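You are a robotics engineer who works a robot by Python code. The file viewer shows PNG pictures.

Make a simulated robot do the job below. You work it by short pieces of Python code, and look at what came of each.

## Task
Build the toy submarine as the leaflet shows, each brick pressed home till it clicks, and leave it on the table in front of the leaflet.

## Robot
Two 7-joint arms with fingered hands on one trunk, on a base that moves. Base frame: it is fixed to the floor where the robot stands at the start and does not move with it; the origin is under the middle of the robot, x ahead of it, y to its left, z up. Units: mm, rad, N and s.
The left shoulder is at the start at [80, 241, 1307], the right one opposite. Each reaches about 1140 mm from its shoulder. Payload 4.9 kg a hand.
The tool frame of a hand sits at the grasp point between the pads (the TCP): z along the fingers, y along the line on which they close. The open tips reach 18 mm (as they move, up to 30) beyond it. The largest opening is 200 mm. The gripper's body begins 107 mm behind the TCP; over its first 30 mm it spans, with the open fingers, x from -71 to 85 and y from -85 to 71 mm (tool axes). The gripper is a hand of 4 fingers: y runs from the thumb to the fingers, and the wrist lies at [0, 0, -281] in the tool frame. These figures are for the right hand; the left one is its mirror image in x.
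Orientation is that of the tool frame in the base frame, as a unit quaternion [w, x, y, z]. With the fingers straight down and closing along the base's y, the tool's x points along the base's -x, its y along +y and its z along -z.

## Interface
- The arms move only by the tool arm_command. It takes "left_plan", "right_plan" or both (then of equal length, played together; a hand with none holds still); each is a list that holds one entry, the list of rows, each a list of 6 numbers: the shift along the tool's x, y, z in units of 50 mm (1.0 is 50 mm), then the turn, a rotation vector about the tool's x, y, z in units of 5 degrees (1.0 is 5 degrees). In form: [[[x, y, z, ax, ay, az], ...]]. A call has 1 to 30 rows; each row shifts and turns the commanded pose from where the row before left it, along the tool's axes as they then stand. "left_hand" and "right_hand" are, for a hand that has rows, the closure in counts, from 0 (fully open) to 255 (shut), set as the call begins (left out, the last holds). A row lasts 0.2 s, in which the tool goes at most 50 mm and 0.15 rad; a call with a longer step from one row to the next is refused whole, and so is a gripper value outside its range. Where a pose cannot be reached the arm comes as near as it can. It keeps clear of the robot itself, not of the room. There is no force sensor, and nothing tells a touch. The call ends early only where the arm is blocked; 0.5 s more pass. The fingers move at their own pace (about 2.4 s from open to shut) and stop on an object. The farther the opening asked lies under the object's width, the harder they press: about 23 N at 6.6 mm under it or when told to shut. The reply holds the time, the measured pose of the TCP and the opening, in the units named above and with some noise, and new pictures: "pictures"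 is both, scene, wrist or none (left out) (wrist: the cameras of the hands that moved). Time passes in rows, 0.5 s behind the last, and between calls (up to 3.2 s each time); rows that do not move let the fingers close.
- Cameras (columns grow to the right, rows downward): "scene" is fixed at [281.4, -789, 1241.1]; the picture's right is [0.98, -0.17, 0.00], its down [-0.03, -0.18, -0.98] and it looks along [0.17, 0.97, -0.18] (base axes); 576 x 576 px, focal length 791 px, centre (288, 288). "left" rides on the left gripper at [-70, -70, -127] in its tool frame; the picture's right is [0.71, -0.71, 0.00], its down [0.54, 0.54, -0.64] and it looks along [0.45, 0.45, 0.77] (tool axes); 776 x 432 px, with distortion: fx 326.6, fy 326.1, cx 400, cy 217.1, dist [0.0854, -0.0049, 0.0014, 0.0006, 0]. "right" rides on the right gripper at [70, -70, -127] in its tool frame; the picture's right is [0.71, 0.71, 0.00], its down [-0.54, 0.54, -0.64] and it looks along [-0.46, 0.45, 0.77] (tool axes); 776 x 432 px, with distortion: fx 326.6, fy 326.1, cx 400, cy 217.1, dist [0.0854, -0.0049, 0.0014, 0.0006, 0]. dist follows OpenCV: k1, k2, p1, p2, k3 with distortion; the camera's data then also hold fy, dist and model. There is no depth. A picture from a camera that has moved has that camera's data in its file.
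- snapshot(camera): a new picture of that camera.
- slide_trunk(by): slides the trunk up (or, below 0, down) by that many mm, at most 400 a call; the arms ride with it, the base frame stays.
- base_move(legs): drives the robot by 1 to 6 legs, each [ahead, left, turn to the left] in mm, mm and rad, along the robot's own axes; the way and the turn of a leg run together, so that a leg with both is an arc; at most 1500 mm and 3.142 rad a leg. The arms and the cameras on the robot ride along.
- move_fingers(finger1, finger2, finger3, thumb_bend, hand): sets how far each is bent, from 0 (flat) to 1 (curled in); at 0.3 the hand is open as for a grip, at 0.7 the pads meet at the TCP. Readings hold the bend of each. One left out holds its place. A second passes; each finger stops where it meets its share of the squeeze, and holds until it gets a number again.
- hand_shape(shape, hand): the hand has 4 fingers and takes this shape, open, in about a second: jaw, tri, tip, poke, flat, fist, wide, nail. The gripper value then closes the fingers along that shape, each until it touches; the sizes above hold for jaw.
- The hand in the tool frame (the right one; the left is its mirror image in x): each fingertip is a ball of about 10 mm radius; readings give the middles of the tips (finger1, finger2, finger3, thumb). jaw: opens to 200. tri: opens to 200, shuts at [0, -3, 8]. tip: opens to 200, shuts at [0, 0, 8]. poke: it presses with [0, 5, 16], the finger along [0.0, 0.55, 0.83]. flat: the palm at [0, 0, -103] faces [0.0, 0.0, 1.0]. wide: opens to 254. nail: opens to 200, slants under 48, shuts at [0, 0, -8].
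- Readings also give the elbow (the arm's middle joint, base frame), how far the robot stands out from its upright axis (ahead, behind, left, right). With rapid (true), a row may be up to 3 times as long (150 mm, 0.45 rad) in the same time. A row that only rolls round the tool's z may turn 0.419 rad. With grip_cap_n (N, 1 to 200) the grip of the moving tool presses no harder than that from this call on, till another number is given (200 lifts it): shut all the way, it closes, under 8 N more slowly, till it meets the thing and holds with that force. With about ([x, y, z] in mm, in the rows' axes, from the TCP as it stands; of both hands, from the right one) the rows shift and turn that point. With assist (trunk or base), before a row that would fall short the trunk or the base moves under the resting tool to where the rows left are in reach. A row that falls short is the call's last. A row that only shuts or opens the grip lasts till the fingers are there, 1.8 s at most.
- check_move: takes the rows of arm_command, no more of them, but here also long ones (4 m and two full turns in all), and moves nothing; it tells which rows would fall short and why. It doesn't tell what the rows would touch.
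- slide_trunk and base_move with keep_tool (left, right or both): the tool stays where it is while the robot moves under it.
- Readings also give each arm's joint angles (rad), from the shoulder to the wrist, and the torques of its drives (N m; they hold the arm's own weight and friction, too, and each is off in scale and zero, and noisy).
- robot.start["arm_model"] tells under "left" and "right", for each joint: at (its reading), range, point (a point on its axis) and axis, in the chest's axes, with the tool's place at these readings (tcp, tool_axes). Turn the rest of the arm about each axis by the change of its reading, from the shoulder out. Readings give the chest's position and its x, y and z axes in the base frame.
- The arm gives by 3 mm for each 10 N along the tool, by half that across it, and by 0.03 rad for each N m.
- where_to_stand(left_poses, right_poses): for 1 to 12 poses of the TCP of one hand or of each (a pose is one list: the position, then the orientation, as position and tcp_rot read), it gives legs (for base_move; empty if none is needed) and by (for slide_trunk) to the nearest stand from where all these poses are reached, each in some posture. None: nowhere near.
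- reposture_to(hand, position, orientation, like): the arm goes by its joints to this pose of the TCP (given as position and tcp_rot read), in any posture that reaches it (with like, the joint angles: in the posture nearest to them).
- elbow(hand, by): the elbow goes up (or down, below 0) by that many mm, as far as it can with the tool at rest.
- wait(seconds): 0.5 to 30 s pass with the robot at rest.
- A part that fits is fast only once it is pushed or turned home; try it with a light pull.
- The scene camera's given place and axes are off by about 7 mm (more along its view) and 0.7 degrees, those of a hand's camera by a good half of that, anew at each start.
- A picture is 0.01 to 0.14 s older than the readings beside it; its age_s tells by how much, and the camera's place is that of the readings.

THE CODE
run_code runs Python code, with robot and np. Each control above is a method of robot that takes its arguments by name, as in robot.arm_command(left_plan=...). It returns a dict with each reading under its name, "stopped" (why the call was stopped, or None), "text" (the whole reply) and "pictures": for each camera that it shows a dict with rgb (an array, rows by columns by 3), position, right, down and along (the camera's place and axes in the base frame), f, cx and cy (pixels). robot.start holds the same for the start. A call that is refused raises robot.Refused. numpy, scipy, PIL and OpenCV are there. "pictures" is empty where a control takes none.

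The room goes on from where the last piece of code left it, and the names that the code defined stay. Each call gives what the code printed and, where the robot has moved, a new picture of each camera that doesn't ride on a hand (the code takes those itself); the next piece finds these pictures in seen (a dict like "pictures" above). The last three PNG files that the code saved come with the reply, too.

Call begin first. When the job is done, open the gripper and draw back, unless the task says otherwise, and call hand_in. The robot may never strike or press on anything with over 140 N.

Request:
begin()

```text
The code runs in /workdir/runs/start0.
time_s: 0.0
left_position: [238.7, 724.1, 1119.8]
left_tcp_rot: [0.001, -0.001, 1.0, 0.0]
left_width: 199.7
left_shape: jaw
left_bend: [0.3, 0.3, 0.3, 0.3]
left_fingertips: [[-110.6, 0.1, 8.5], [-0.2, 110.2, 8.0], [109.7, 0.4, 8.6], [0.1, -109.7, 8.3]]
left_joint angles: [0.234, 1.716, 1.464, 2.046, -1.756, -1.588, -0.719]
left_joint torques: [-0.06, 25.21, -13.35, -0.68, -0.06, -0.41, 0.16]
left_elbow: [501.0, 383.1, 1376.9]
right_position: [626.5, 40.9, 1110.7]
right_tcp_rot: [0.001, 0.0, 1.0, -0.001]
right_width: 200.0
right_shape: jaw
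right_bend: [0.3, 0.3, 0.3, 0.3]
right_fingertips: [[109.0, 0.6, 8.5], [-0.2, 108.9, 8.0], [-108.9, 0.4, 8.3], [0.3, -110.1, 7.8]]
right_joint angles: [0.326, 1.522, -1.363, 1.679, 1.557, -1.785, -0.222]
right_joint torques: [0.35, 33.57, 13.98, -0.35, -0.02, -0.45, -0.24]
right_elbow: [516.7, -343.1, 1295.7]
trunk travel left (down, up): [-325.0, 515.0]
robot x, y, heading: [-2.4, -0.0, 0.001]
stands out: [747.0, 304.0, 844.0, 419.0]
chest position: [-19.4, 2.3, 1310.0]
chest axes: [[0.9999, 0.0, 0.0149], [0.0, 1.0, -0.0017], [-0.0149, 0.0017, 0.9999]]
at 0 s; pictures: scene
```

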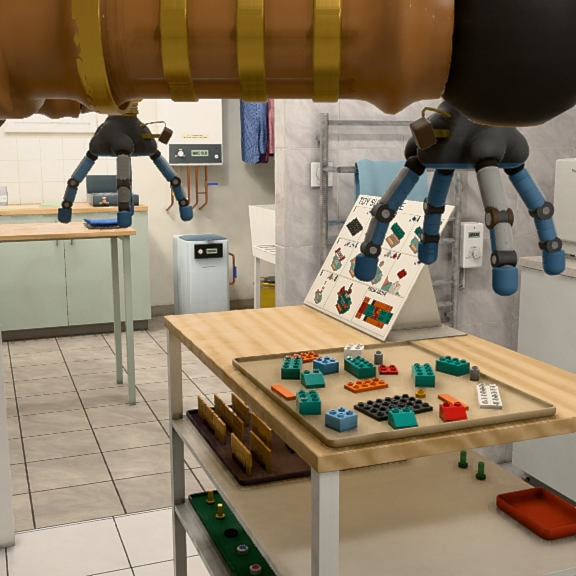

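```python
import numpy as np, json
from PIL import Image
print({k:v for k,v in robot.start.items() if k not in('pictures',)})
for c in ['right','left','scene']:
    r=robot.snapshot(camera=c)
    p=r['pictures'][c]
    print({k:v for k,v in p.items() if k!='rgb'})
    Image.fromarray(p['rgb']).save(c+'.png')
```

```text
{'stopped': None, 'text': 'time_s: 0.0\nleft_position: [238.7, 724.1, 1119.8]\nleft_tcp_rot: [0.001, -0.001, 1.0, 0.0]\nleft_width: 199.7\nleft_shape: jaw\nleft_bend: [0.3, 0.3, 0.3, 0.3]\nleft_fingertips: [[-110.6, 0.1, 8.5], [-0.2, 110.2, 8.0], [109.7, 0.4, 8.6], [0.1, -109.7, 8.3]]\nleft_joint angles: [0.234, 1.716, 1.464, 2.046, -1.756, -1.588, -0.719]\nleft_joint torques: [-0.06, 25.21, -13.35, -0.68, -0.06, -0.41, 0.16]\nleft_elbow: [501.0, 383.1, 1376.9]\nright_position: [626.5, 40.9, 1110.7]\nright_tcp_rot: [0.001, 0.0, 1.0, -0.001]\nright_width: 200.0\nright_shape: jaw\nright_bend: [0.3, 0.3, 0.3, 0.3]\nright_fingertips: [[109.0, 0.6, 8.5], [-0.2, 108.9, 8.0], [-108.9, 0.4, 8.3], [0.3, -110.1, 7.8]]\nright_joint angles: [0.326, 1.522, -1.363, 1.679, 1.557, -1.785, -0.222]\nright_joint torques: [0.35, 33.57, 13.98, -0.35, -0.02, -0.45, -0.24]\nright_elbow: [516.7, -343.1, 1295.7]\ntrunk travel left (down, up): [-325.0, 515.0]\nrobot x, y, heading: [-2.4, -0.0, 0.001]\nstands out: [747.0, 304.0, 844.0, 419.0]\nchest position: [-19.4, 2.3, 1310.0]\nchest axes: [[0.9999, 0.0, 0.0149], [0.0, 1.0, -0.0017], [-0.0149, 0.0017, 0.9999]]', 'time_s': 0.0, 'left_position': [238.7, 724.1, 1119.8], 'left_tcp_rot': [0.001, -0.001, 1.0, 0.0], 'left_width': 199.7, 'left_shape': 'jaw', 'left_bend': [0.3, 0.3, 0.3, 0.3], 'left_fingertips': [[-110.6, 0.1, 8.5], [-0.2, 110.2, 8.0], [109.7, 0.4, 8.6], [0.1, -109.7, 8.3]], 'left_joint angles': [0.234, 1.716, 1.464, 2.046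, -1.756, -1.588, -0.719], 'left_joint torques': [-0.06, 25.21, -13.35, -0.68, -0.06, -0.41, 0.16], 'left_elbow': [501.0, 383.1, 1376.9], 'right_position': [626.5, 40.9, 1110.7], 'right_tcp_rot': [0.001, 0.0, 1.0, -0.001], 'right_width': 200.0, 'right_shape': 'jaw', 'right_bend': [0.3, 0.3, 0.3, 0.3], 'right_fingertips': [[109.0, 0.6, 8.5], [-0.2, 108.9, 8.0], [-108.9, 0.4, 8.3], [0.3, -110.1, 7.8]], 'right_joint angles': [0.326, 1.522, -1.363, 1.679, 1.557, -1.785, -0.222], 'right_joint torques': [0.35, 33.57, 13.98, -0.35, -0.02, -0.45, -0.24], 'right_elbow': [516.7, -343.1, 1295.7], 'trunk travel left (down, up)': [-325.0, 515.0], 'robot x, y, heading': [-2.4, -0.0, 0.001], 'stands out': [747.0, 304.0, 844.0, 419.0], 'chest position': [-19.4, 2.3, 1310.0], 'chest axes': [[0.9999, 0.0, 0.0149], [0.0, 1.0, -0.0017], [-0.0149, 0.0017, 0.9999]], 'arm_model': {'left': {'at': [0.23353, 1.71496, 1.46503, 2.0464, -1.75632, -1.58738, -0.71977], 'range': [[-1.8675, 1.8675], [-1.15192, 2.16421], [-2.56563, 2.56563], [0.03491, 2.56563], [-2.86234, 2.86234], [-2.00713, 2.00713], [-3.00197, 3.00197]], 'point': [[101.1, 238.5, 106.5], [99.4, 238.7, -3.8], [228.9, 269.4, 13.6], [520.8, 380.9, 58.8], [464.8, 507.0, 70.6], [280.1, 718.0, 81.3], [278.1, 718.3, 11.4]], 'axis': [[0.0149, -0.0017, 0.9999], [0.2314, -0.9728, -0.0051], [-0.9648, -0.2288, -0.1297], [-0.0999, -0.1374, 0.9855], [0.6581, -0.752, -0.0381], [0.7519, 0.659, -0.0191], [0.0285, -0.0036, 0.9996]], 'slides': [False, False, False, False, False, False, False], 'tcp': [272.0, 719.1, -199.2], 'tool_axes': [[-0.9996, 0.0002, 0.0285], [0.0003, 1.0, 0.0036], [-0.0285, 0.0036, -0.9996]]}, 'right': {'at': [0.3262, 1.52228, -1.36363, 1.67988, 1.55701, -1.78512, -0.22166], 'range': [[-1.8675, 1.8675], [-1.15192, 2.16421], [-2.56563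, 2.56563], [0.03491, 2.56563], [-2.86234, 2.86234], [-2.00713, 2.00713], [-3.00197, 3.00197]], 'point': [[101.1, -243.4, 105.7], [99.4, -243.2, -4.6], [226.2, -286.1, -13.1], [535.7, -348.0, -24.5], [605.3, -231.2, 1.3], [667.3, 36.3, 59.6], [665.4, 36.4, -10.3]], 'axis': [[-0.0149, 0.0017, -0.9999], [-0.3204, -0.9473, 0.0031], [0.9453, -0.3199, -0.0632], [-0.0064, -0.2118, 0.9773], [0.2212, 0.9528, 0.208], [0.975, -0.2204, -0.0273], [-0.0277, 0.0014, -0.9996]], 'slides': [False, False, False, False, False, False, False], 'tcp': [659.6, 36.7, -221.0], 'tool_axes': [[-0.9996, 0.0005, 0.0277], [0.0005, 1.0, 0.0014], [-0.0277, 0.0014, -0.9996]]}}}
{'position': array([ 557.3,  -28.5, 1236.5]), 'right': array([-0.7068,  0.7074, -0.0033]), 'down': array([0.5403, 0.5429, 0.6429]), 'along': array([ 0.4566,  0.4526, -0.766 ]), 'f': 326.6, 'cx': 400.0, 'cy': 217.1, 'fy': 326.1, 'dist': array([ 0.0854, -0.0049,  0.0014,  0.0006,  0.    ]), 'model': 'radial', 'age_s': 0.028}
{'position': array([ 307.6,  652.8, 1246.2]), 'right': array([-7.078e-01, -7.064e-01,  1.000e-04]), 'down': array([-0.5411,  0.5422,  0.6428]), 'along': array([-0.4541,  0.4548, -0.7661]), 'f': 326.6, 'cx': 400.0, 'cy': 217.1, 'fy': 326.1, 'dist': array([ 0.0854, -0.0049,  0.0014,  0.0006,  0.    ]), 'model': 'radial', 'age_s': 0.03}
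{'position': array([ 281.4, -789. , 1241.1]), 'right': array([ 0.9848, -0.1736,  0.    ]), 'down': array([-0.0315, -0.1786, -0.9834]), 'along': array([ 0.1708,  0.9685, -0.1813]), 'f': 791.3, 'cx': 288.0, 'cy': 288.0, 'age_s': 0.025}
at 0 s; pictures: right.png, left.png, scene.png
```

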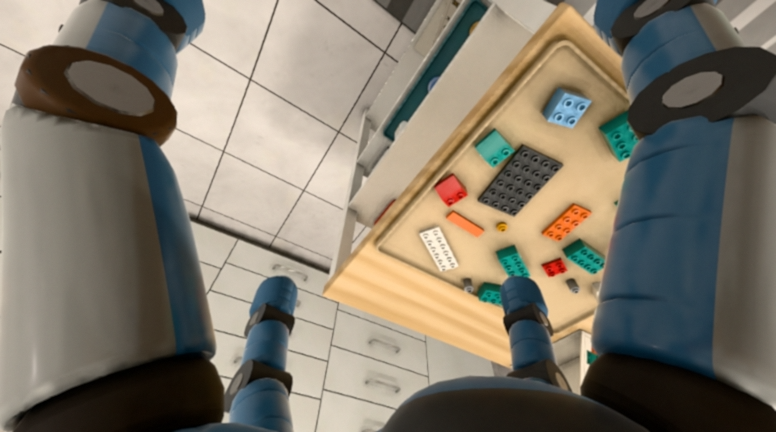

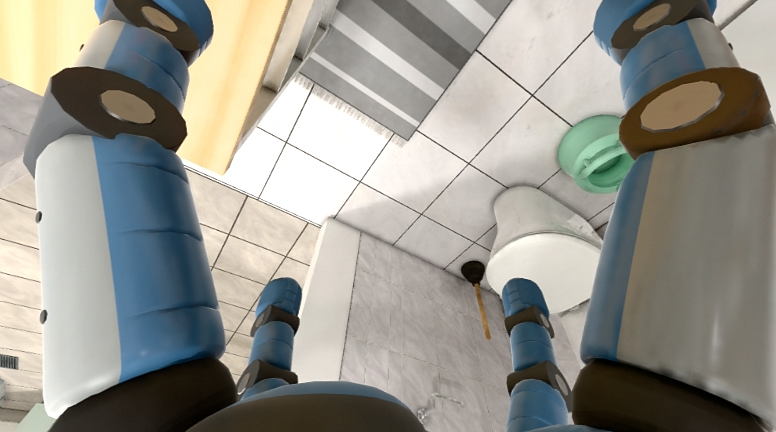

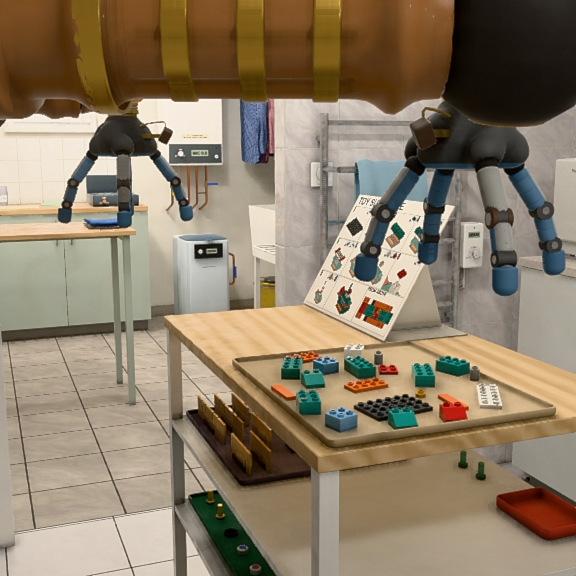

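```python
import cv2, time, os, pickle
from scipy.spatial.transform import Rotation as Rot
np.set_printoptions(precision=2, suppress=True, linewidth=150)
def ray(p,uv):
    uv=np.array(uv,float).reshape(-1,1,2)
    K=np.array([[p['f'],0,p['cx']],[0,p.get('fy',p['f']),p['cy']],[0,0,1]])
    d=np.array(p.get('dist',np.zeros(5)),float)
    n=cv2.undistortPointsIter(uv,K,d,None,None,(cv2.TERM_CRITERIA_COUNT|cv2.TERM_CRITERIA_EPS,50,1e-9)).reshape(-1,2)
    v=n[:,:1]*p['right']+n[:,1:]*p['down']+p['along']
    return v/np.linalg.norm(v,axis=1,keepdims=True)
def proj(p,X):
    X=np.array(X,float).reshape(-1,3)-p['position']
    x=X@p['right'];y=X@p['down'];z=X@p['along']
    x=x/z;y=y/z
    k1,k2,p1,p2,k3=p.get('dist',np.zeros(5))
    r2=x*x+y*y
    s=1+k1*r2+k2*r2*r2+k3*r2**3
    xd=x*s+2*p1*x*y+p2*(r2+2*x*x); yd=y*s+p1*(r2+2*y*y)+2*p2*x*y
    return np.stack([p['f']*xd+p['cx'],p.get('fy',p['f'])*yd+p['cy']],1)
def onz(p,uv,z):
    v=ray(p,uv); t=(z-p['position'][2])/v[:,2]
    return p['position']+v*t[:,None]
def tri(obs):
    A=np.zeros((3,3));b=np.zeros(3)
    for p,uv in obs:
        v=ray(p,uv)[0];M=np.eye(3)-np.outer(v,v);A+=M;b+=M@p['position']
    X=np.linalg.solve(A,b)
    return X,[np.linalg.norm(proj(p,X)[0]-uv) for p,uv in obs]
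def snap(c):
    return robot.snapshot(camera=c)['pictures'][c]
def save(img,name,scale=1,box=None):
    if isinstance(img,dict): img=img['rgb']
    im=Image.fromarray(np.ascontiguousarray(img))
    if box: im=im.crop(box)
    if scale!=1: im=im.resize((int(im.width*scale),int(im.height*scale)),Image.LANCZOS)
    im.save(name)
S=snap('scene');R=snap('right')
print(tri([(S,(341,415)),(R,(568,107))]))
print(tri([(S,(320,459)),(R,(564,4))]))
print(tri([(S,(489,395)),(R,(438,249))]))
print(tri([(S,(365,384)),(R,(566,222))]))
save(S,'s.png',3,(200,170,576,480))
```

```text
(array([529.49, 201.22, 878.95]), [np.float64(0.7166517829583742), np.float64(0.9825581516293691)])
(array([483.98, 121.05, 852.06]), [np.float64(1.3528612120351953), np.float64(2.1092409172857787)])
(array([778.12, 278.86, 868.71]), [np.float64(1.6431430719936746), np.float64(1.4629021026096627)])
(array([610.69, 369.35, 866.04]), [np.float64(1.2596582797420575), np.float64(1.4901681030274527)])
at 0 s; pictures: s.png
```

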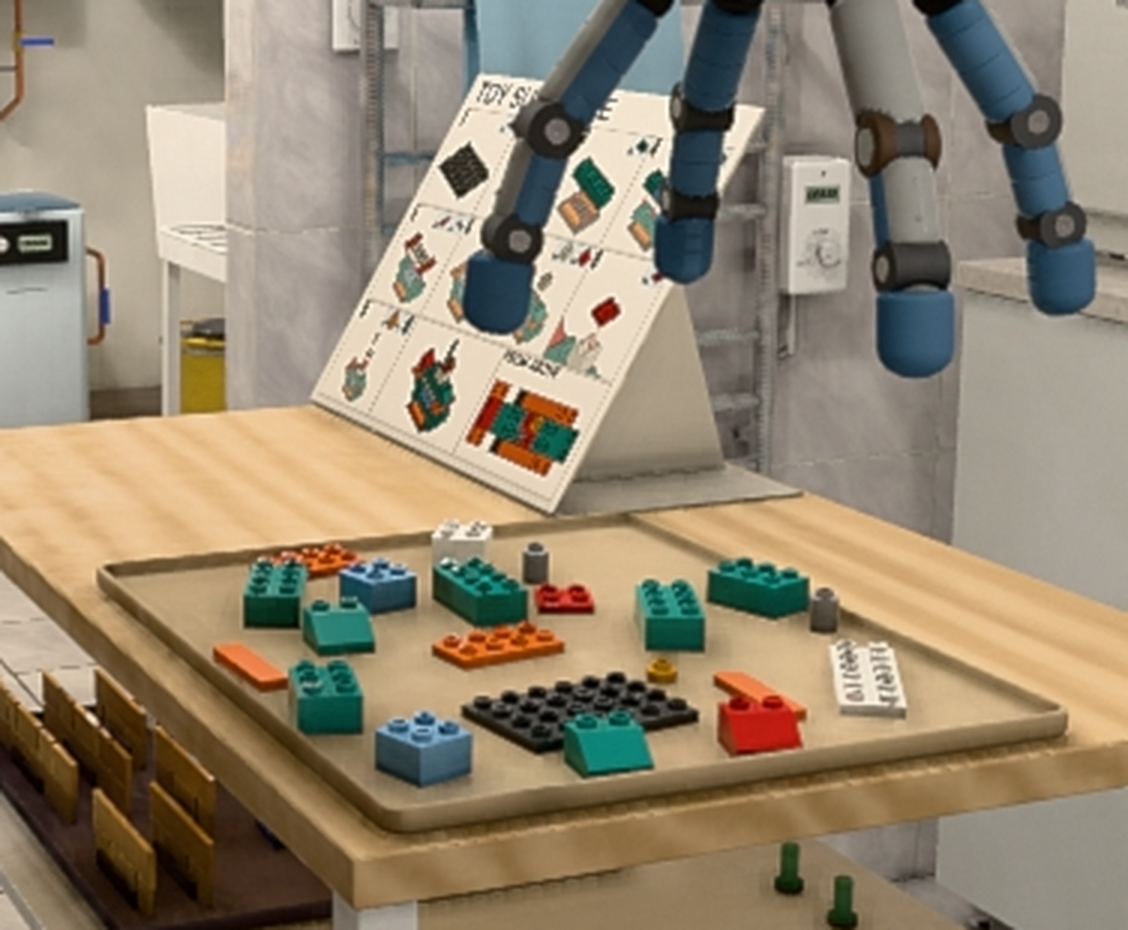

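```python
L=snap('left')
print('toilet',onz(L,[(540,190),(500,200)],0),onz(L,[(492,265),(560,235),(560,310)],420))
print('bucket',onz(L,[(595,155),(558,150)],150))
print('mat',onz(L,[(410,140),(300,72),(510,0)],0))
print('table corner',onz(L,[(224,174),(305,0)],852))
print('wall',onz(L,[(330,217),(470,278)],0))
print('table scene',onz(S,[(164,317),(320,459),(576,417),(304,304),(384,341),(467,335),(576,375)],852))
print('tray',onz(S,[(233,360),(330,440),(556,408),(410,342)],862))
for z in (1050,1080,1100): print('leaflet top',onz(S,[(360,195),(455,205)],z))
```

```text
toilet [[-770.39  823.74    0.  ]
 [-691.1   983.3     0.  ]] [[ -589.5   1066.15   420.  ]
 [ -621.45   816.24   420.  ]
 [-1015.39  1029.54   420.  ]]
bucket [[-638.15  585.27  150.  ]
 [-524.45  666.6   150.  ]]
mat [[-165.37 1067.86    0.  ]
 [ 300.32 1165.31    0.  ]
 [ -48.52  525.22    0.  ]]
table corner [[ 302.35 1003.91  852.  ]
 [ 338.22  754.79  852.  ]]
wall [[ -184.67  1637.38     0.  ]
 [-1050.06  1432.88     0.  ]]
table scene [[ 308.83  981.87  852.  ]
 [ 482.78  122.84  852.  ]
 [ 878.34  208.99  852.  ]
 [ 649.02 1070.35  852.  ]
 [ 735.04  683.67  852.  ]
 [ 917.21  702.12  852.  ]
 [ 988.24  401.72  852.  ]]
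tray [[420.68 561.07 862.  ]
 [503.64 158.22 862.  ]
 [854.54 223.62 862.  ]
 [770.49 629.59 862.  ]]
leaflet top [[1049.34 2042.18 1050.  ]
 [1215.35 1535.48 1050.  ]]
leaflet top [[ 928.78 1597.72 1080.  ]
 [1068.74 1170.57 1080.  ]]
leaflet top [[ 848.41 1301.42 1100.  ]
 [ 970.99  927.29 1100.  ]]
at 0 s; pictures: none, as the robot has not moved
```

```python
def q2R(q): return Rot.from_quat([q[1],q[2],q[3],q[0]]).as_matrix()
def R2q(M):
    x,y,z,w=Rot.from_matrix(M).as_quat(); return [w,x,y,z]
last={'r':robot.start}
def rd(t=0.5):
    last['r']=robot.wait(seconds=t); return last['r']
def pose(h,r=None):
    r=r or last['r']
    return np.array(r[h+'_position'],float),q2R(r[h+'_tcp_rot'])
def Rz(a): return Rot.from_euler('z',a).as_matrix()
DOWN=np.diag([-1.,1,-1])
def mkrows(p0,R0,p1,R1,step=40,astep=0.12,n=None):
    rv=Rot.from_matrix(R0.T@R1).as_rotvec()
    if n is None: n=max(1,int(np.ceil(np.linalg.norm(p1-p0)/step)),int(np.ceil(np.linalg.norm(rv)/astep)))
    rows=[];Rc=R0.copy();dR=Rot.from_rotvec(rv/n).as_matrix()
    for i in range(n):
        d=Rc.T@((p1-p0)/n)
        rows.append([float(x) for x in list(d/50)+list(np.degrees(rv/n)/5)])
        Rc=Rc@dR
    return rows
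def send(h,rows,grip=None,**kw):
    for i in range(0,len(rows),30):
        a={h+'_plan':[rows[i:i+30]]}
        if grip is not None: a[h+'_hand']=int(grip)
        r=robot.arm_command(**a,**kw); last['r']=r
        if r['stopped']: print('STOPPED',r['stopped']); break
    return r
def goto(h,p1,R1=None,step=40,astep=0.12,grip=None,**kw):
    p0,R0=pose(h)
    if R1 is None:R1=R0
    return send(h,mkrows(p0,R0,np.array(p1,float),R1,step,astep),grip,**kw)
rd()
r=goto('left',[380,450,1200],DOWN); print(pose('left'))
r=goto('right',[560,-50,1200],DOWN); print(pose('right'))
print(r['text'])
P=[]
for i in range(6):
    r=rd(); P.append(list(r['right_position'])+list(r['right_tcp_rot']))
print(np.array2string(np.array(P),precision=4))
```

```text
(array([ 379.9,  447.4, 1198.6]), array([[-1., -0.,  0.],
       [-0.,  1., -0.],
       [-0., -0., -1.]]))
(array([ 559.4,  -49.9, 1199. ]), array([[-1.,  0., -0.],
       [ 0.,  1.,  0.],
       [ 0., -0., -1.]]))
time_s: 5.0
left_position: [380.2, 445.5, 1199.1]
left_tcp_rot: [0.002, -0.001, 1.0, 0.0]
left_width: 199.7
left_shape: jaw
left_bend: [0.3, 0.3, 0.3, 0.3]
left_fingertips: [[-110.6, 0.1, 8.5], [-0.2, 110.2, 8.0], [109.7, 0.4, 8.6], [0.1, -109.7, 8.3]]
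left_joint angles: [-0.539, 1.714, 1.19, 2.335, -1.953, -1.735, -0.286]
left_joint torques: [-0.27, 21.65, -9.83, -2.7, 0.17, -0.44, 0.21]
left_elbow: [476.6, 43.5, 1385.8]
right_position: [559.4, -49.9, 1199.0]
right_tcp_rot: [-0.001, 0.001, 1.0, 0.0]
right_width: 200.0
right_shape: jaw
right_bend: [0.3, 0.3, 0.3, 0.3]
right_fingertips: [[109.0, 0.6, 8.5], [-0.2, 108.9, 8.0], [-108.9, 0.4, 8.3], [0.3, -110.1, 7.8]]
right_joint angles: [0.567, 1.747, -1.34, 1.922, 1.836, -1.723, -0.173]
right_joint torques: [-0.19, 28.84, 12.91, -4.11, -0.01, -0.44, -0.26]
right_elbow: [473.9, -443.6, 1398.6]
right joints allow a turn about the tool's z of: [1.047, -2.793]
trunk travel left (down, up): [-325.0, 515.0]
robot x, y, heading: [-2.4, -0.0, 0.001]
stands out: [680.0, 304.0, 567.0, 516.0]
chest position: [-20.4, 0.4, 1312.0]
chest axes: [[0.9999, -0.0001, 0.0151], [0.0001, 1.0, 0.0004], [-0.0151, -0.0004, 0.9999]]
[[ 559.5    -49.8   1198.9     -0.001    0.001    1.       0.   ]
 [ 559.6    -49.8   1198.9     -0.001    0.001    1.       0.   ]
 [ 559.6    -49.8   1198.9     -0.001    0.001    1.       0.   ]
 [ 559.6    -49.8   1198.9     -0.001    0.001    1.       0.   ]
 [ 559.6    -49.8   1198.9     -0.001    0.001    1.       0.   ]
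 [ 559.6    -49.8   1198.9     -0.001    0.001    1.       0.   ]]
at 8 s; pictures: scene
```

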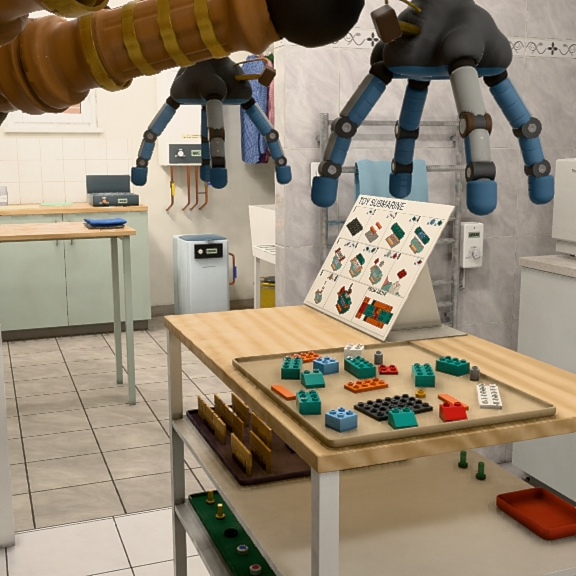

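```python
r=robot.base_move(legs=[[-55,524,0],[0,0,0.2]]); last['r']=r
print(r['text'])
R=snap('right');L=snap('left');save(R,'r.png');save(L,'l.png')
```

```text
time_s: 12.1
left_position: [226.1, 1034.9, 1200.5]
left_tcp_rot: [0.002, -0.101, 0.995, 0.001]
left_width: 199.7
left_shape: jaw
left_bend: [0.3, 0.3, 0.3, 0.3]
left_fingertips: [[-110.6, 0.1, 8.5], [-0.2, 110.2, 8.0], [109.7, 0.4, 8.6], [0.1, -109.7, 8.3]]
left_joint angles: [-0.539, 1.714, 1.192, 2.335, -1.953, -1.735, -0.286]
left_joint torques: [1.21, 21.86, -10.4, -2.65, 0.17, -0.28, 0.22]
left_elbow: [402.3, 665.3, 1390.6]
right_position: [502.4, 586.9, 1199.9]
right_tcp_rot: [-0.002, -0.1, 0.995, 0.002]
right_width: 200.0
right_shape: jaw
right_bend: [0.3, 0.3, 0.3, 0.3]
right_fingertips: [[109.0, 0.6, 8.5], [-0.2, 108.9, 8.0], [-108.9, 0.4, 8.3], [0.3, -110.1, 7.8]]
right_joint angles: [0.567, 1.747, -1.34, 1.922, 1.836, -1.723, -0.173]
right_joint torques: [-0.41, 29.17, 13.71, -3.59, -0.02, -0.27, -0.3]
right_elbow: [493.2, 184.0, 1396.3]
trunk travel left (down, up): [-327.0, 513.0]
robot x, y, heading: [-58.3, 523.4, 0.199]
stands out: [680.0, 304.0, 565.0, 518.0]
chest position: [-76.4, 516.7, 1311.0]
chest axes: [[0.9792, 0.2023, 0.015], [-0.2024, 0.9793, 0.0015], [-0.0144, -0.0045, 0.9999]]
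at 12 s; pictures: scene, r.png, l.png
```

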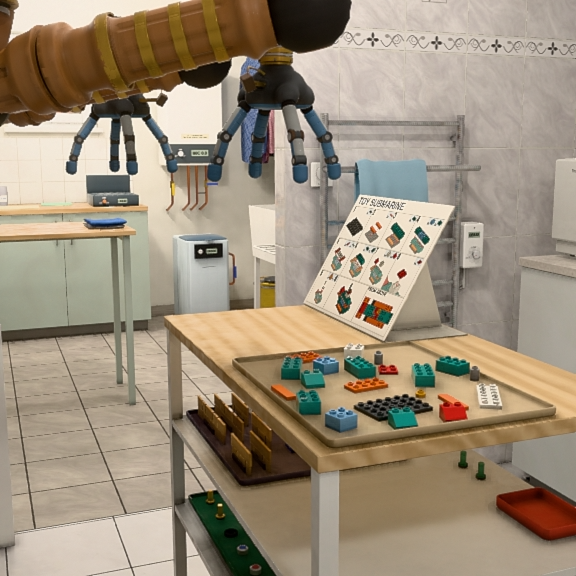

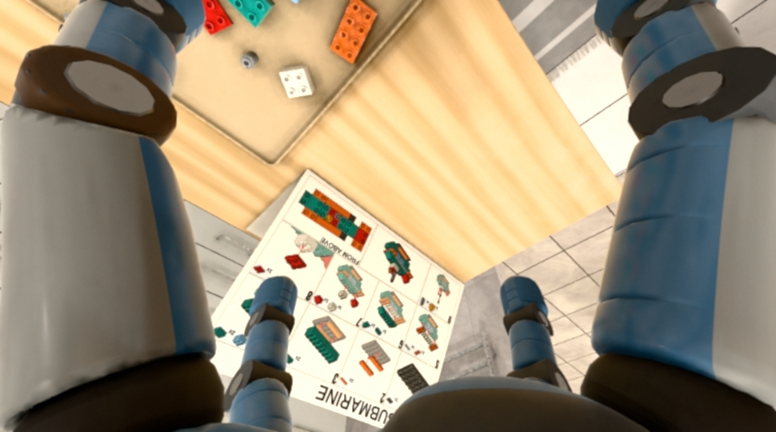

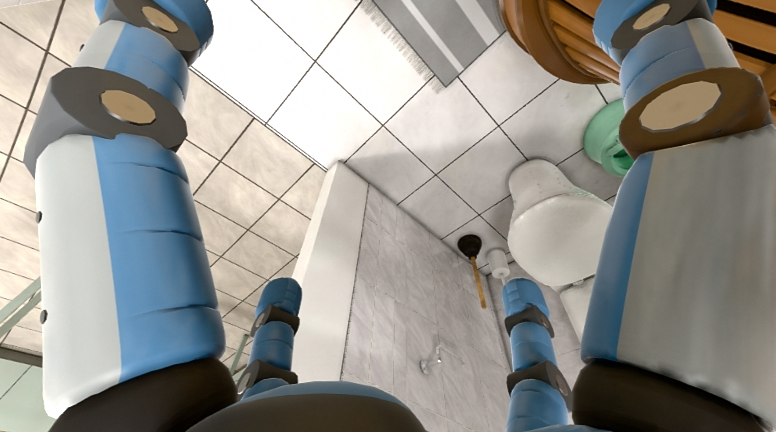

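```python
S=seen['scene']
c1=tri([(S,(384,341)),(R,(308,169))]);c2=tri([(S,(304,304)),(R,(464,284))]);print(c1,c2)
# leaflet plane from the scene rays of top corners with assumption that they lie square above the bottom corners
b1,b2=c1[0],c2[0]
e=(b2-b1)/np.linalg.norm(b2-b1);print(e,np.linalg.norm(b2-b1))
for uv,b in (((455,205),b1),((360,195),b2)):
    v=ray(S,uv)[0];t=((b-S['position'])@e)/(v@e);print(S['position']+t*v)
r=robot.hand_shape(shape='wide',hand='right');R=snap('right');save(R,'r1.png')
r=robot.hand_shape(shape='flat',hand='right');R=snap('right');save(R,'r2.png');print(r['right_fingertips'])
r=robot.hand_shape(shape='tip',hand='right');R=snap('right');save(R,'r3.png');print(r['right_fingertips'],r['right_bend'])
```

```text
(array([729.62, 661.36, 858.59]), [np.float64(0.8826057340906135), np.float64(0.9802052261920652)]) (array([ 653.4 , 1087.23,  848.7 ]), [np.float64(0.4975552177619195), np.float64(0.47448019717406464)])
[-0.18  0.98 -0.02] 432.7473312187907
[ 877.19  693.83 1119.19]
[ 799.05 1119.42 1112.28]
[[38.7, 5.8, 20.7], [-0.9, 38.5, 19.8], [-39.1, 3.9, 20.2], [0.1, 23.4, -7.1]]
[[142.5, 1.2, -10.3], [0.1, 106.1, 10.1], [-143.9, -0.3, -11.3], [-0.5, -105.9, 10.2]] [0.0, 0.31, 0.0, 0.31]
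at 15 s; pictures: scene, r1.png, r2.png, r3.png
```

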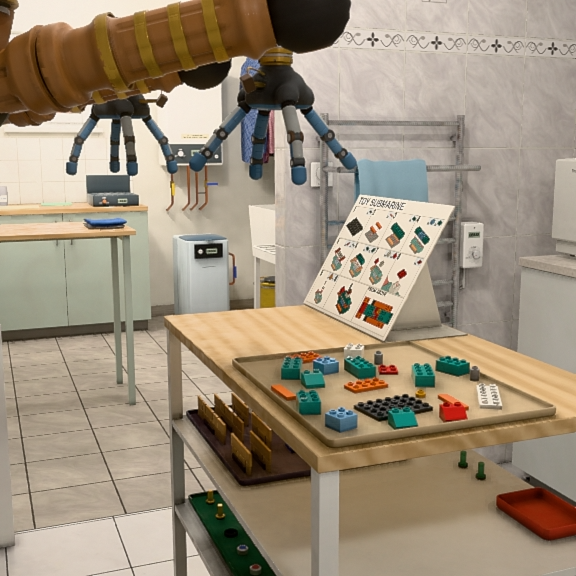

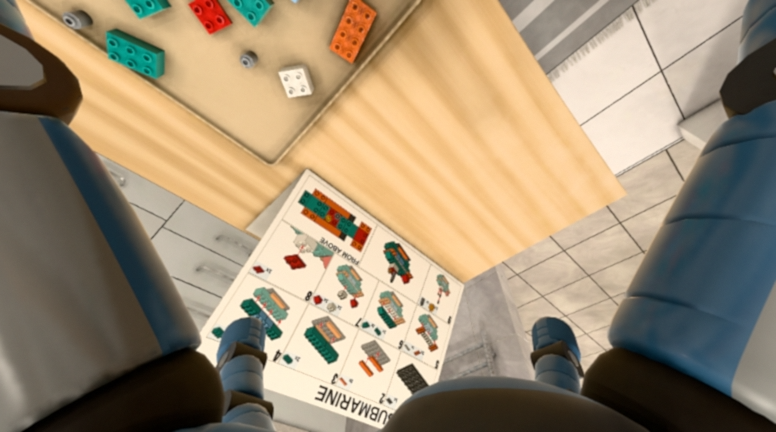

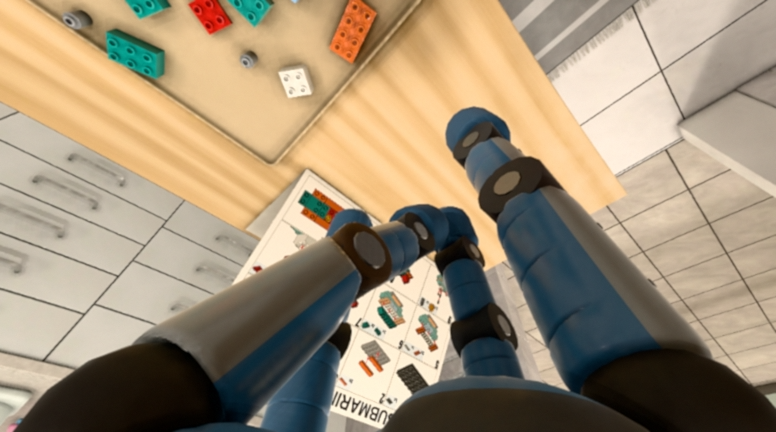

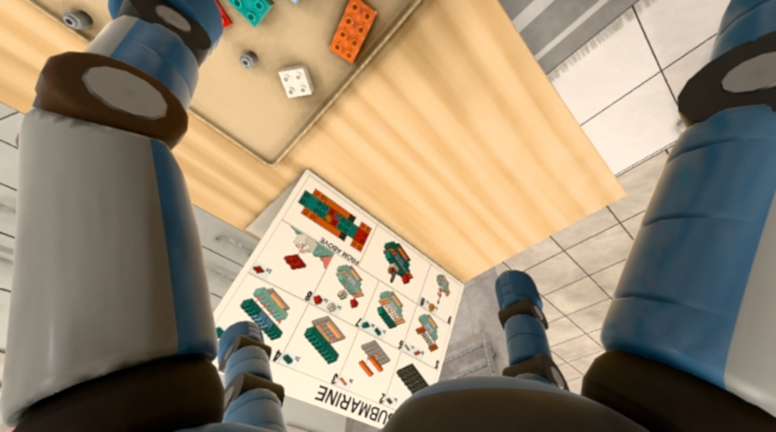

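```python
HD=0.2
robot.hand_shape(shape='fist',hand='left'); robot.hand_shape(shape='fist',hand='right'); rd()
goto('right',[560,300,1130],Rz(HD)@DOWN)
LO=np.array([653.4,1087.2,853]); La=np.array([0.178,-0.984,0]); Lu=np.array([0.984*0.5,0.178*0.5,0.866]); Ln=np.cross(La,Lu);print(Ln)
def leafpose(a,u,d,tilt=60):
    Rm=Rz(0.179)@Rot.from_euler('y',-np.radians(tilt)).as_matrix()@DOWN
    return LO+a*La+u*Lu+d*Ln,Rm
p,Rm=leafpose(150,90,150,55);print(p,Rm)
p0,R0=pose('left')
print(robot.check_move(left_plan=[mkrows(p0,R0,p,Rm)])['text'])
```

```text
[-0.85 -0.15  0.5 ]
[ 596.56  924.49 1005.94] [[-0.56 -0.18  0.81]
 [-0.1   0.98  0.15]
 [-0.82  0.   -0.57]]
every row is in reach
left fingertips at the last pose, as now bent (base frame): [[511.0, 912.0, 1049.0], [572.0, 896.0, 1041.0], [558.0, 916.0, 1054.0], [523.0, 915.0, 1058.0]]
at 21 s; pictures: scene
```

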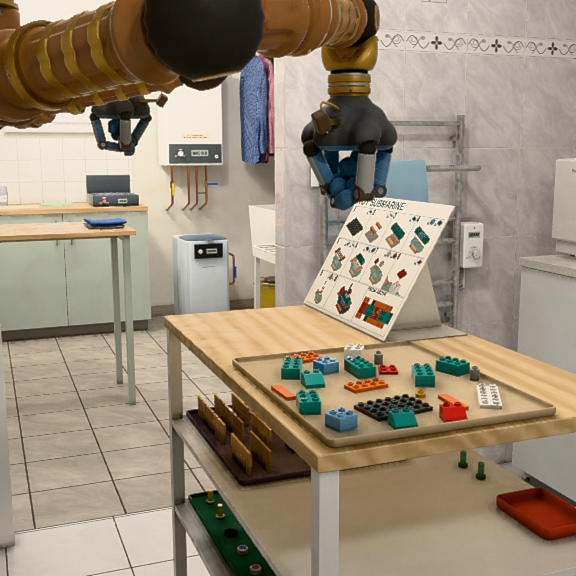

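```python
robot.hand_shape(shape='flat',hand='left'); rd()
goto('left',p,Rm)
L=snap('left');save(L,'l.png')
def rect(p,O,ex,ey,x0,x1,y0,y1,s):
    xs=np.arange(x0,x1,1/s);ys=np.arange(y1,y0,-1/s)
    X=O+xs[None,:,None]*ex+ys[:,None,None]*ey
    uv=proj(p,X.reshape(-1,3)).reshape(len(ys),len(xs),2).astype(np.float32)-0.5
    return cv2.remap(p['rgb'],uv[...,0],uv[...,1],cv2.INTER_CUBIC)
save(rect(L,LO,La,Lu,-20,450,-20,320,2.5),'lr.png')
```

```text
at 26 s; pictures: scene, l.png, lr.png
```

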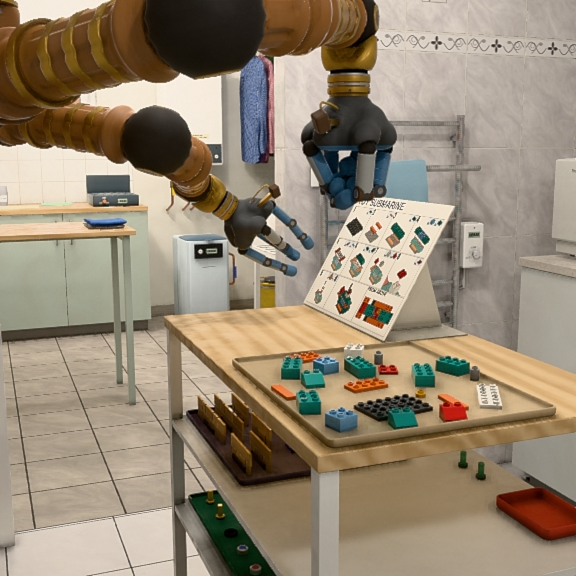

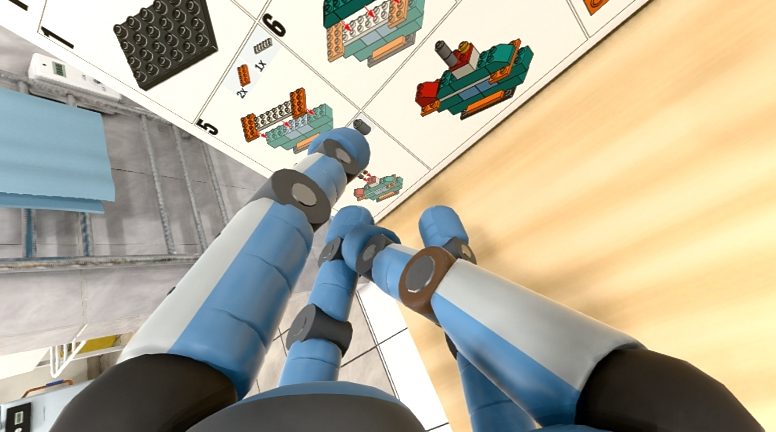

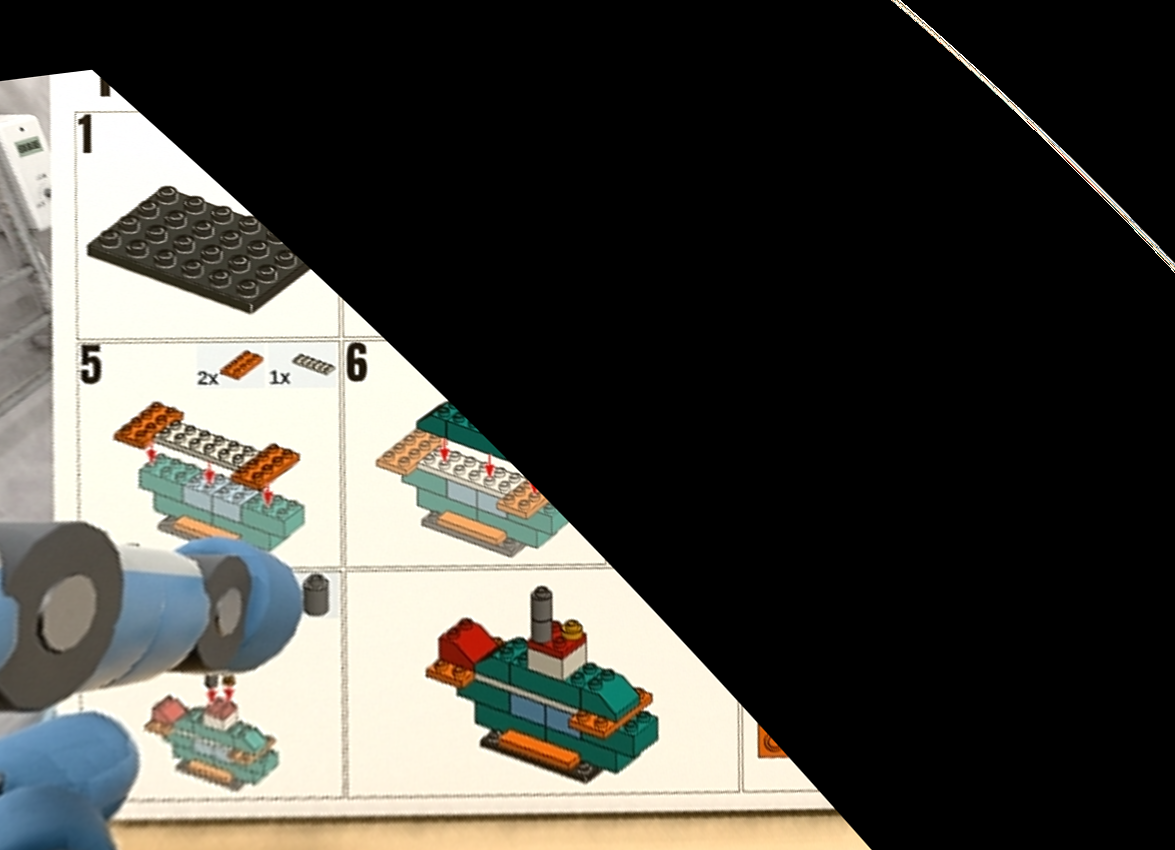

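```python
goto('left',*leafpose(60,215,150,60))
robot.hand_shape(shape='wide',hand='left'); rd()
LV={}
for i,a in enumerate([45,150,255,360]):
    goto('left',*leafpose(a,215,45,60)); LV[(0,i)]=snap('left')
ims=[rect(LV[(0,i)],LO,La,Lu,5+106*i,120+106*i,185,285,6) for i in range(4)]
save(np.hstack(ims[:2]),'a.png');save(np.hstack(ims[2:]),'b.png');save(LV[(0,3)],'l.png')
```

```text
at 34 s; pictures: scene, a.png, b.png, l.png
```

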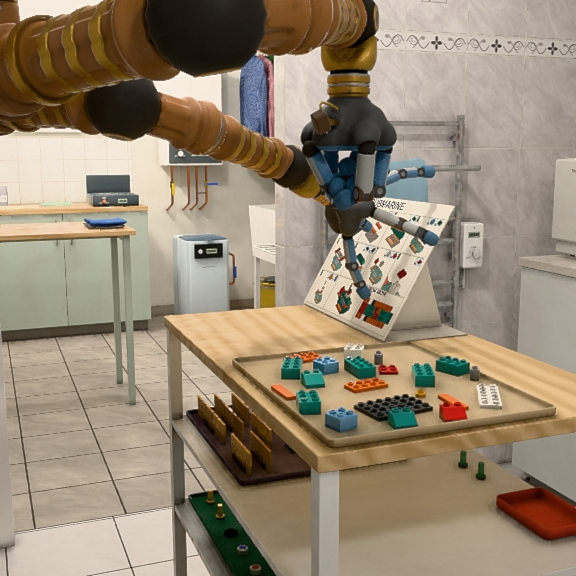

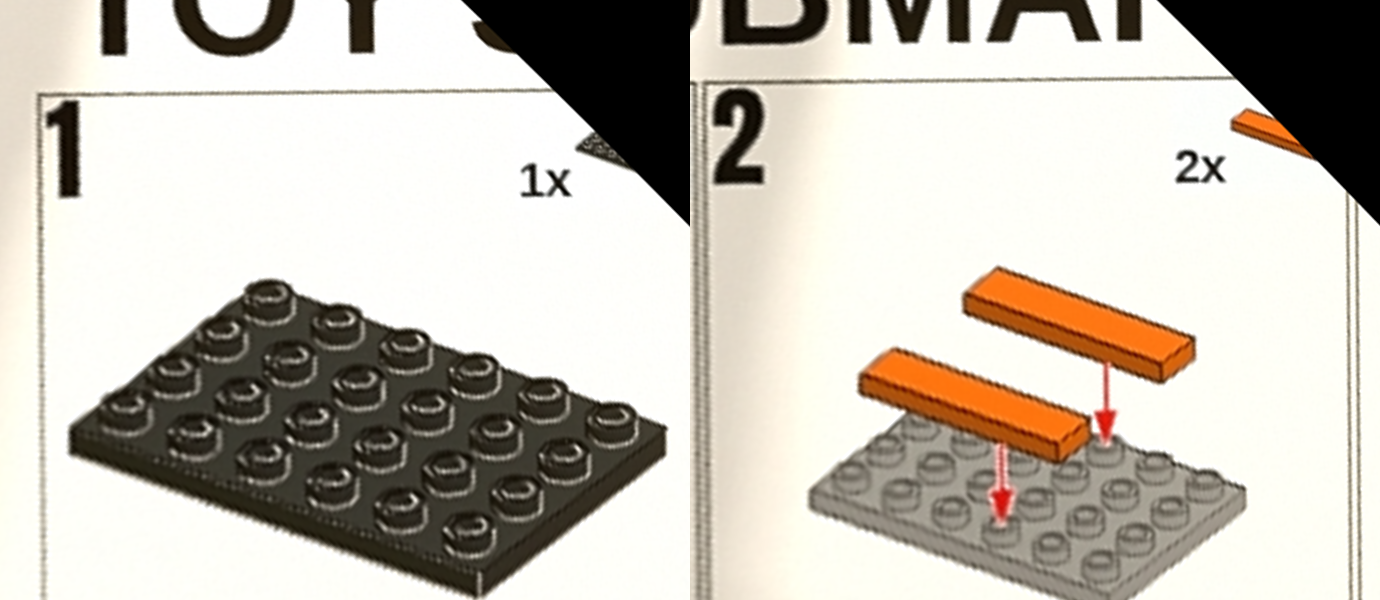

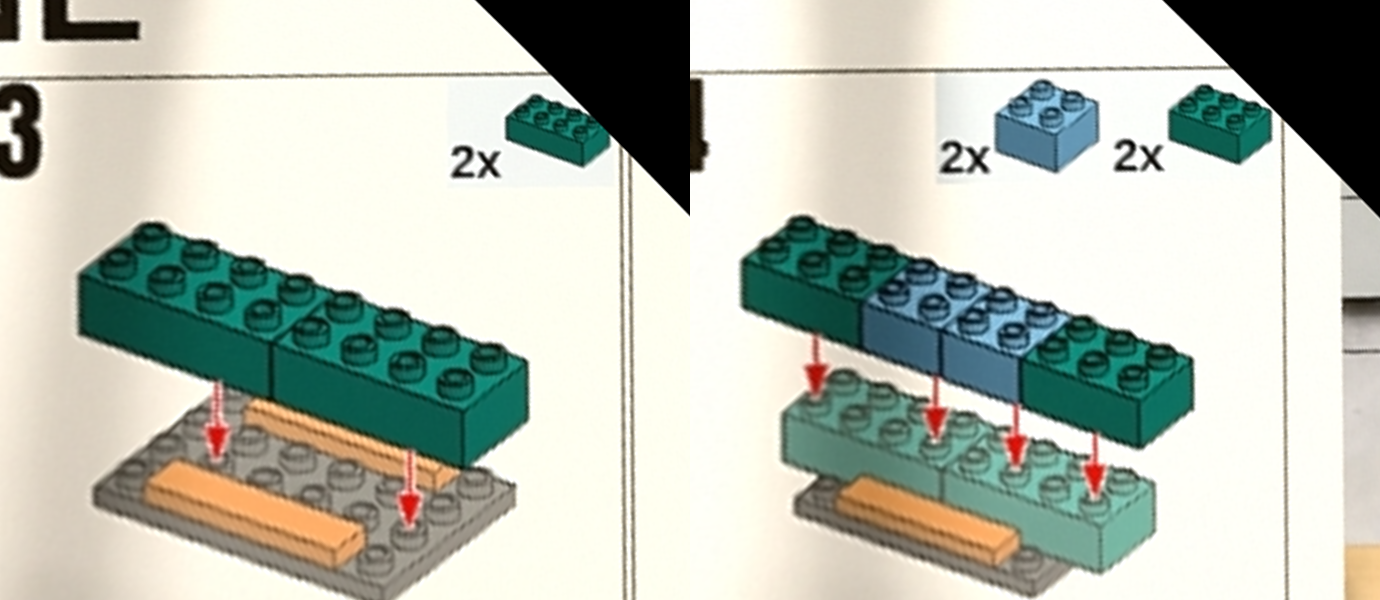

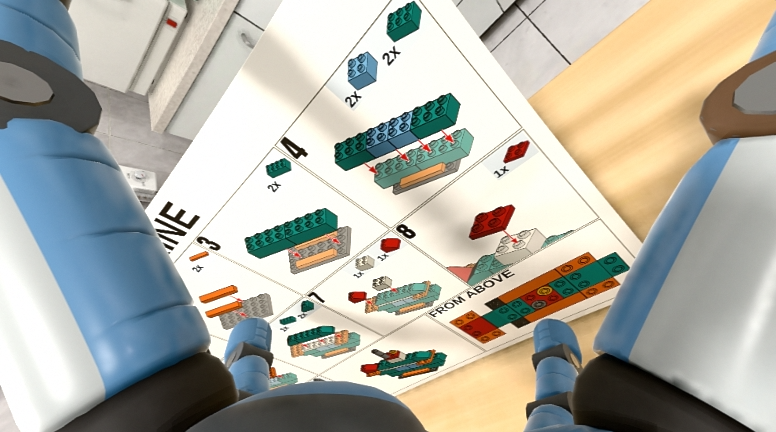

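```python
r=robot.move_fingers(finger3=0.68,hand='left');print(r['left_fingertips']); rd()
for i,a in list(enumerate([40,140,245,345]))[::-1]:
    goto('left',*leafpose(a,125,40,60)); LV[(1,i)]=snap('left')
ims=[rect(LV[(1,i)],LO,La,Lu,3+103*i,118+103*i,88,192,6) for i in range(4)]
save(np.hstack(ims[:2]),'a.png');save(np.hstack(ims[2:]),'b.png')
```

```text
[[-137.6, -0.8, -9.1], [0.1, 137.9, -9.7], [93.1, -0.4, 11.1], [-0.1, -137.2, -12.1]]
at 41 s; pictures: scene, a.png, b.png
```

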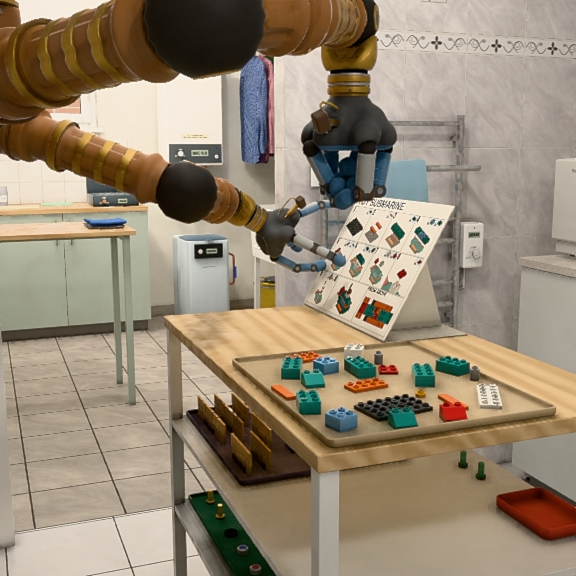

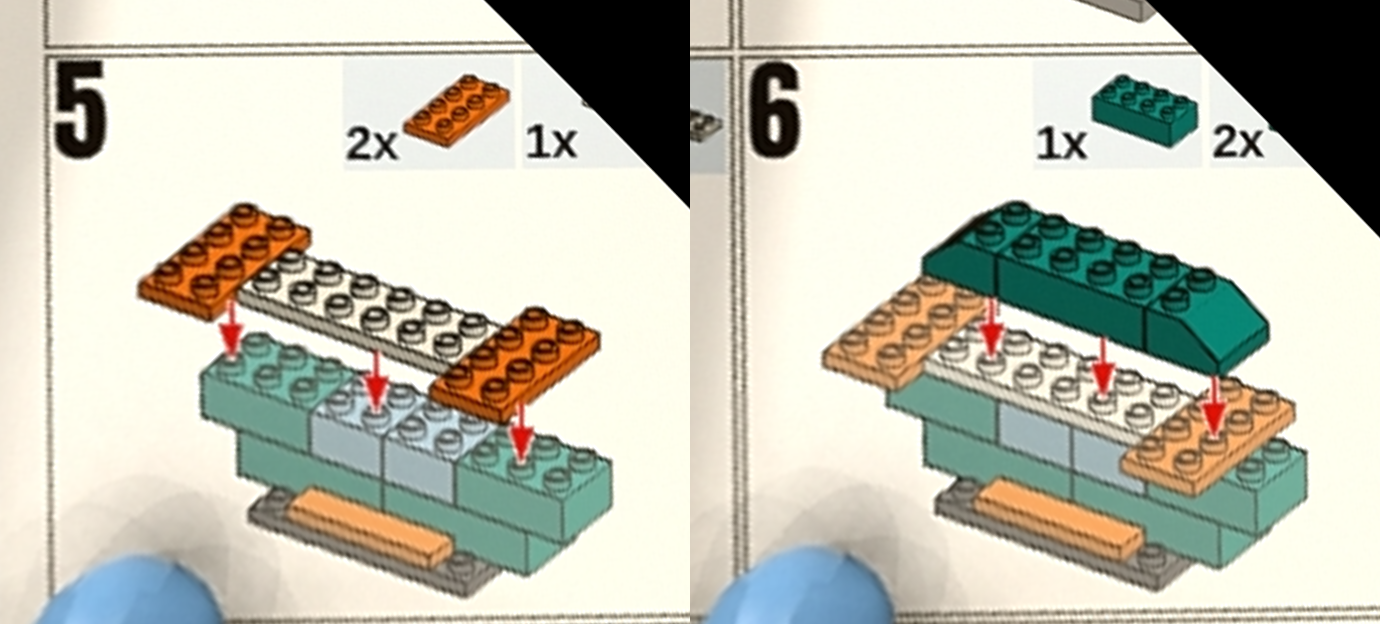

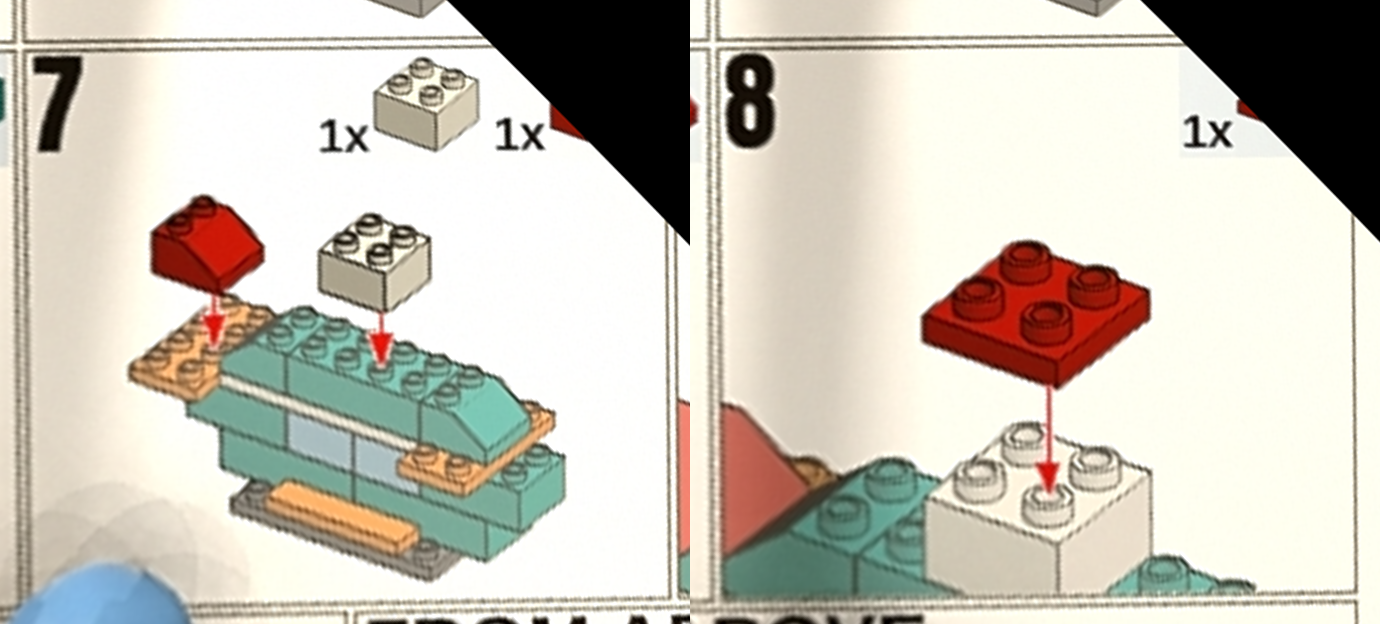

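```python
goto('left',*leafpose(40,110,90,60))
robot.hand_shape(shape='fist',hand='left'); rd()
for i,a in list(enumerate([30,160,290,340])):
    goto('left',*leafpose(a,25,80,60)); LV[(2,i)]=snap('left')
ims=[rect(LV[(2,i)],LO,La,Lu,x0,x1,0,100,6) for i,(x0,x1) in enumerate([(5,120),(125,240),(255,370),(310,425)])]
save(np.hstack(ims[:2]),'a.png');save(np.hstack(ims[2:]),'b.png');save(LV[(2,3)],'l.png')
goto('left',*leafpose(200,150,200,50));
```

```text
at 52 s; pictures: scene, a.png, b.png, l.png
```

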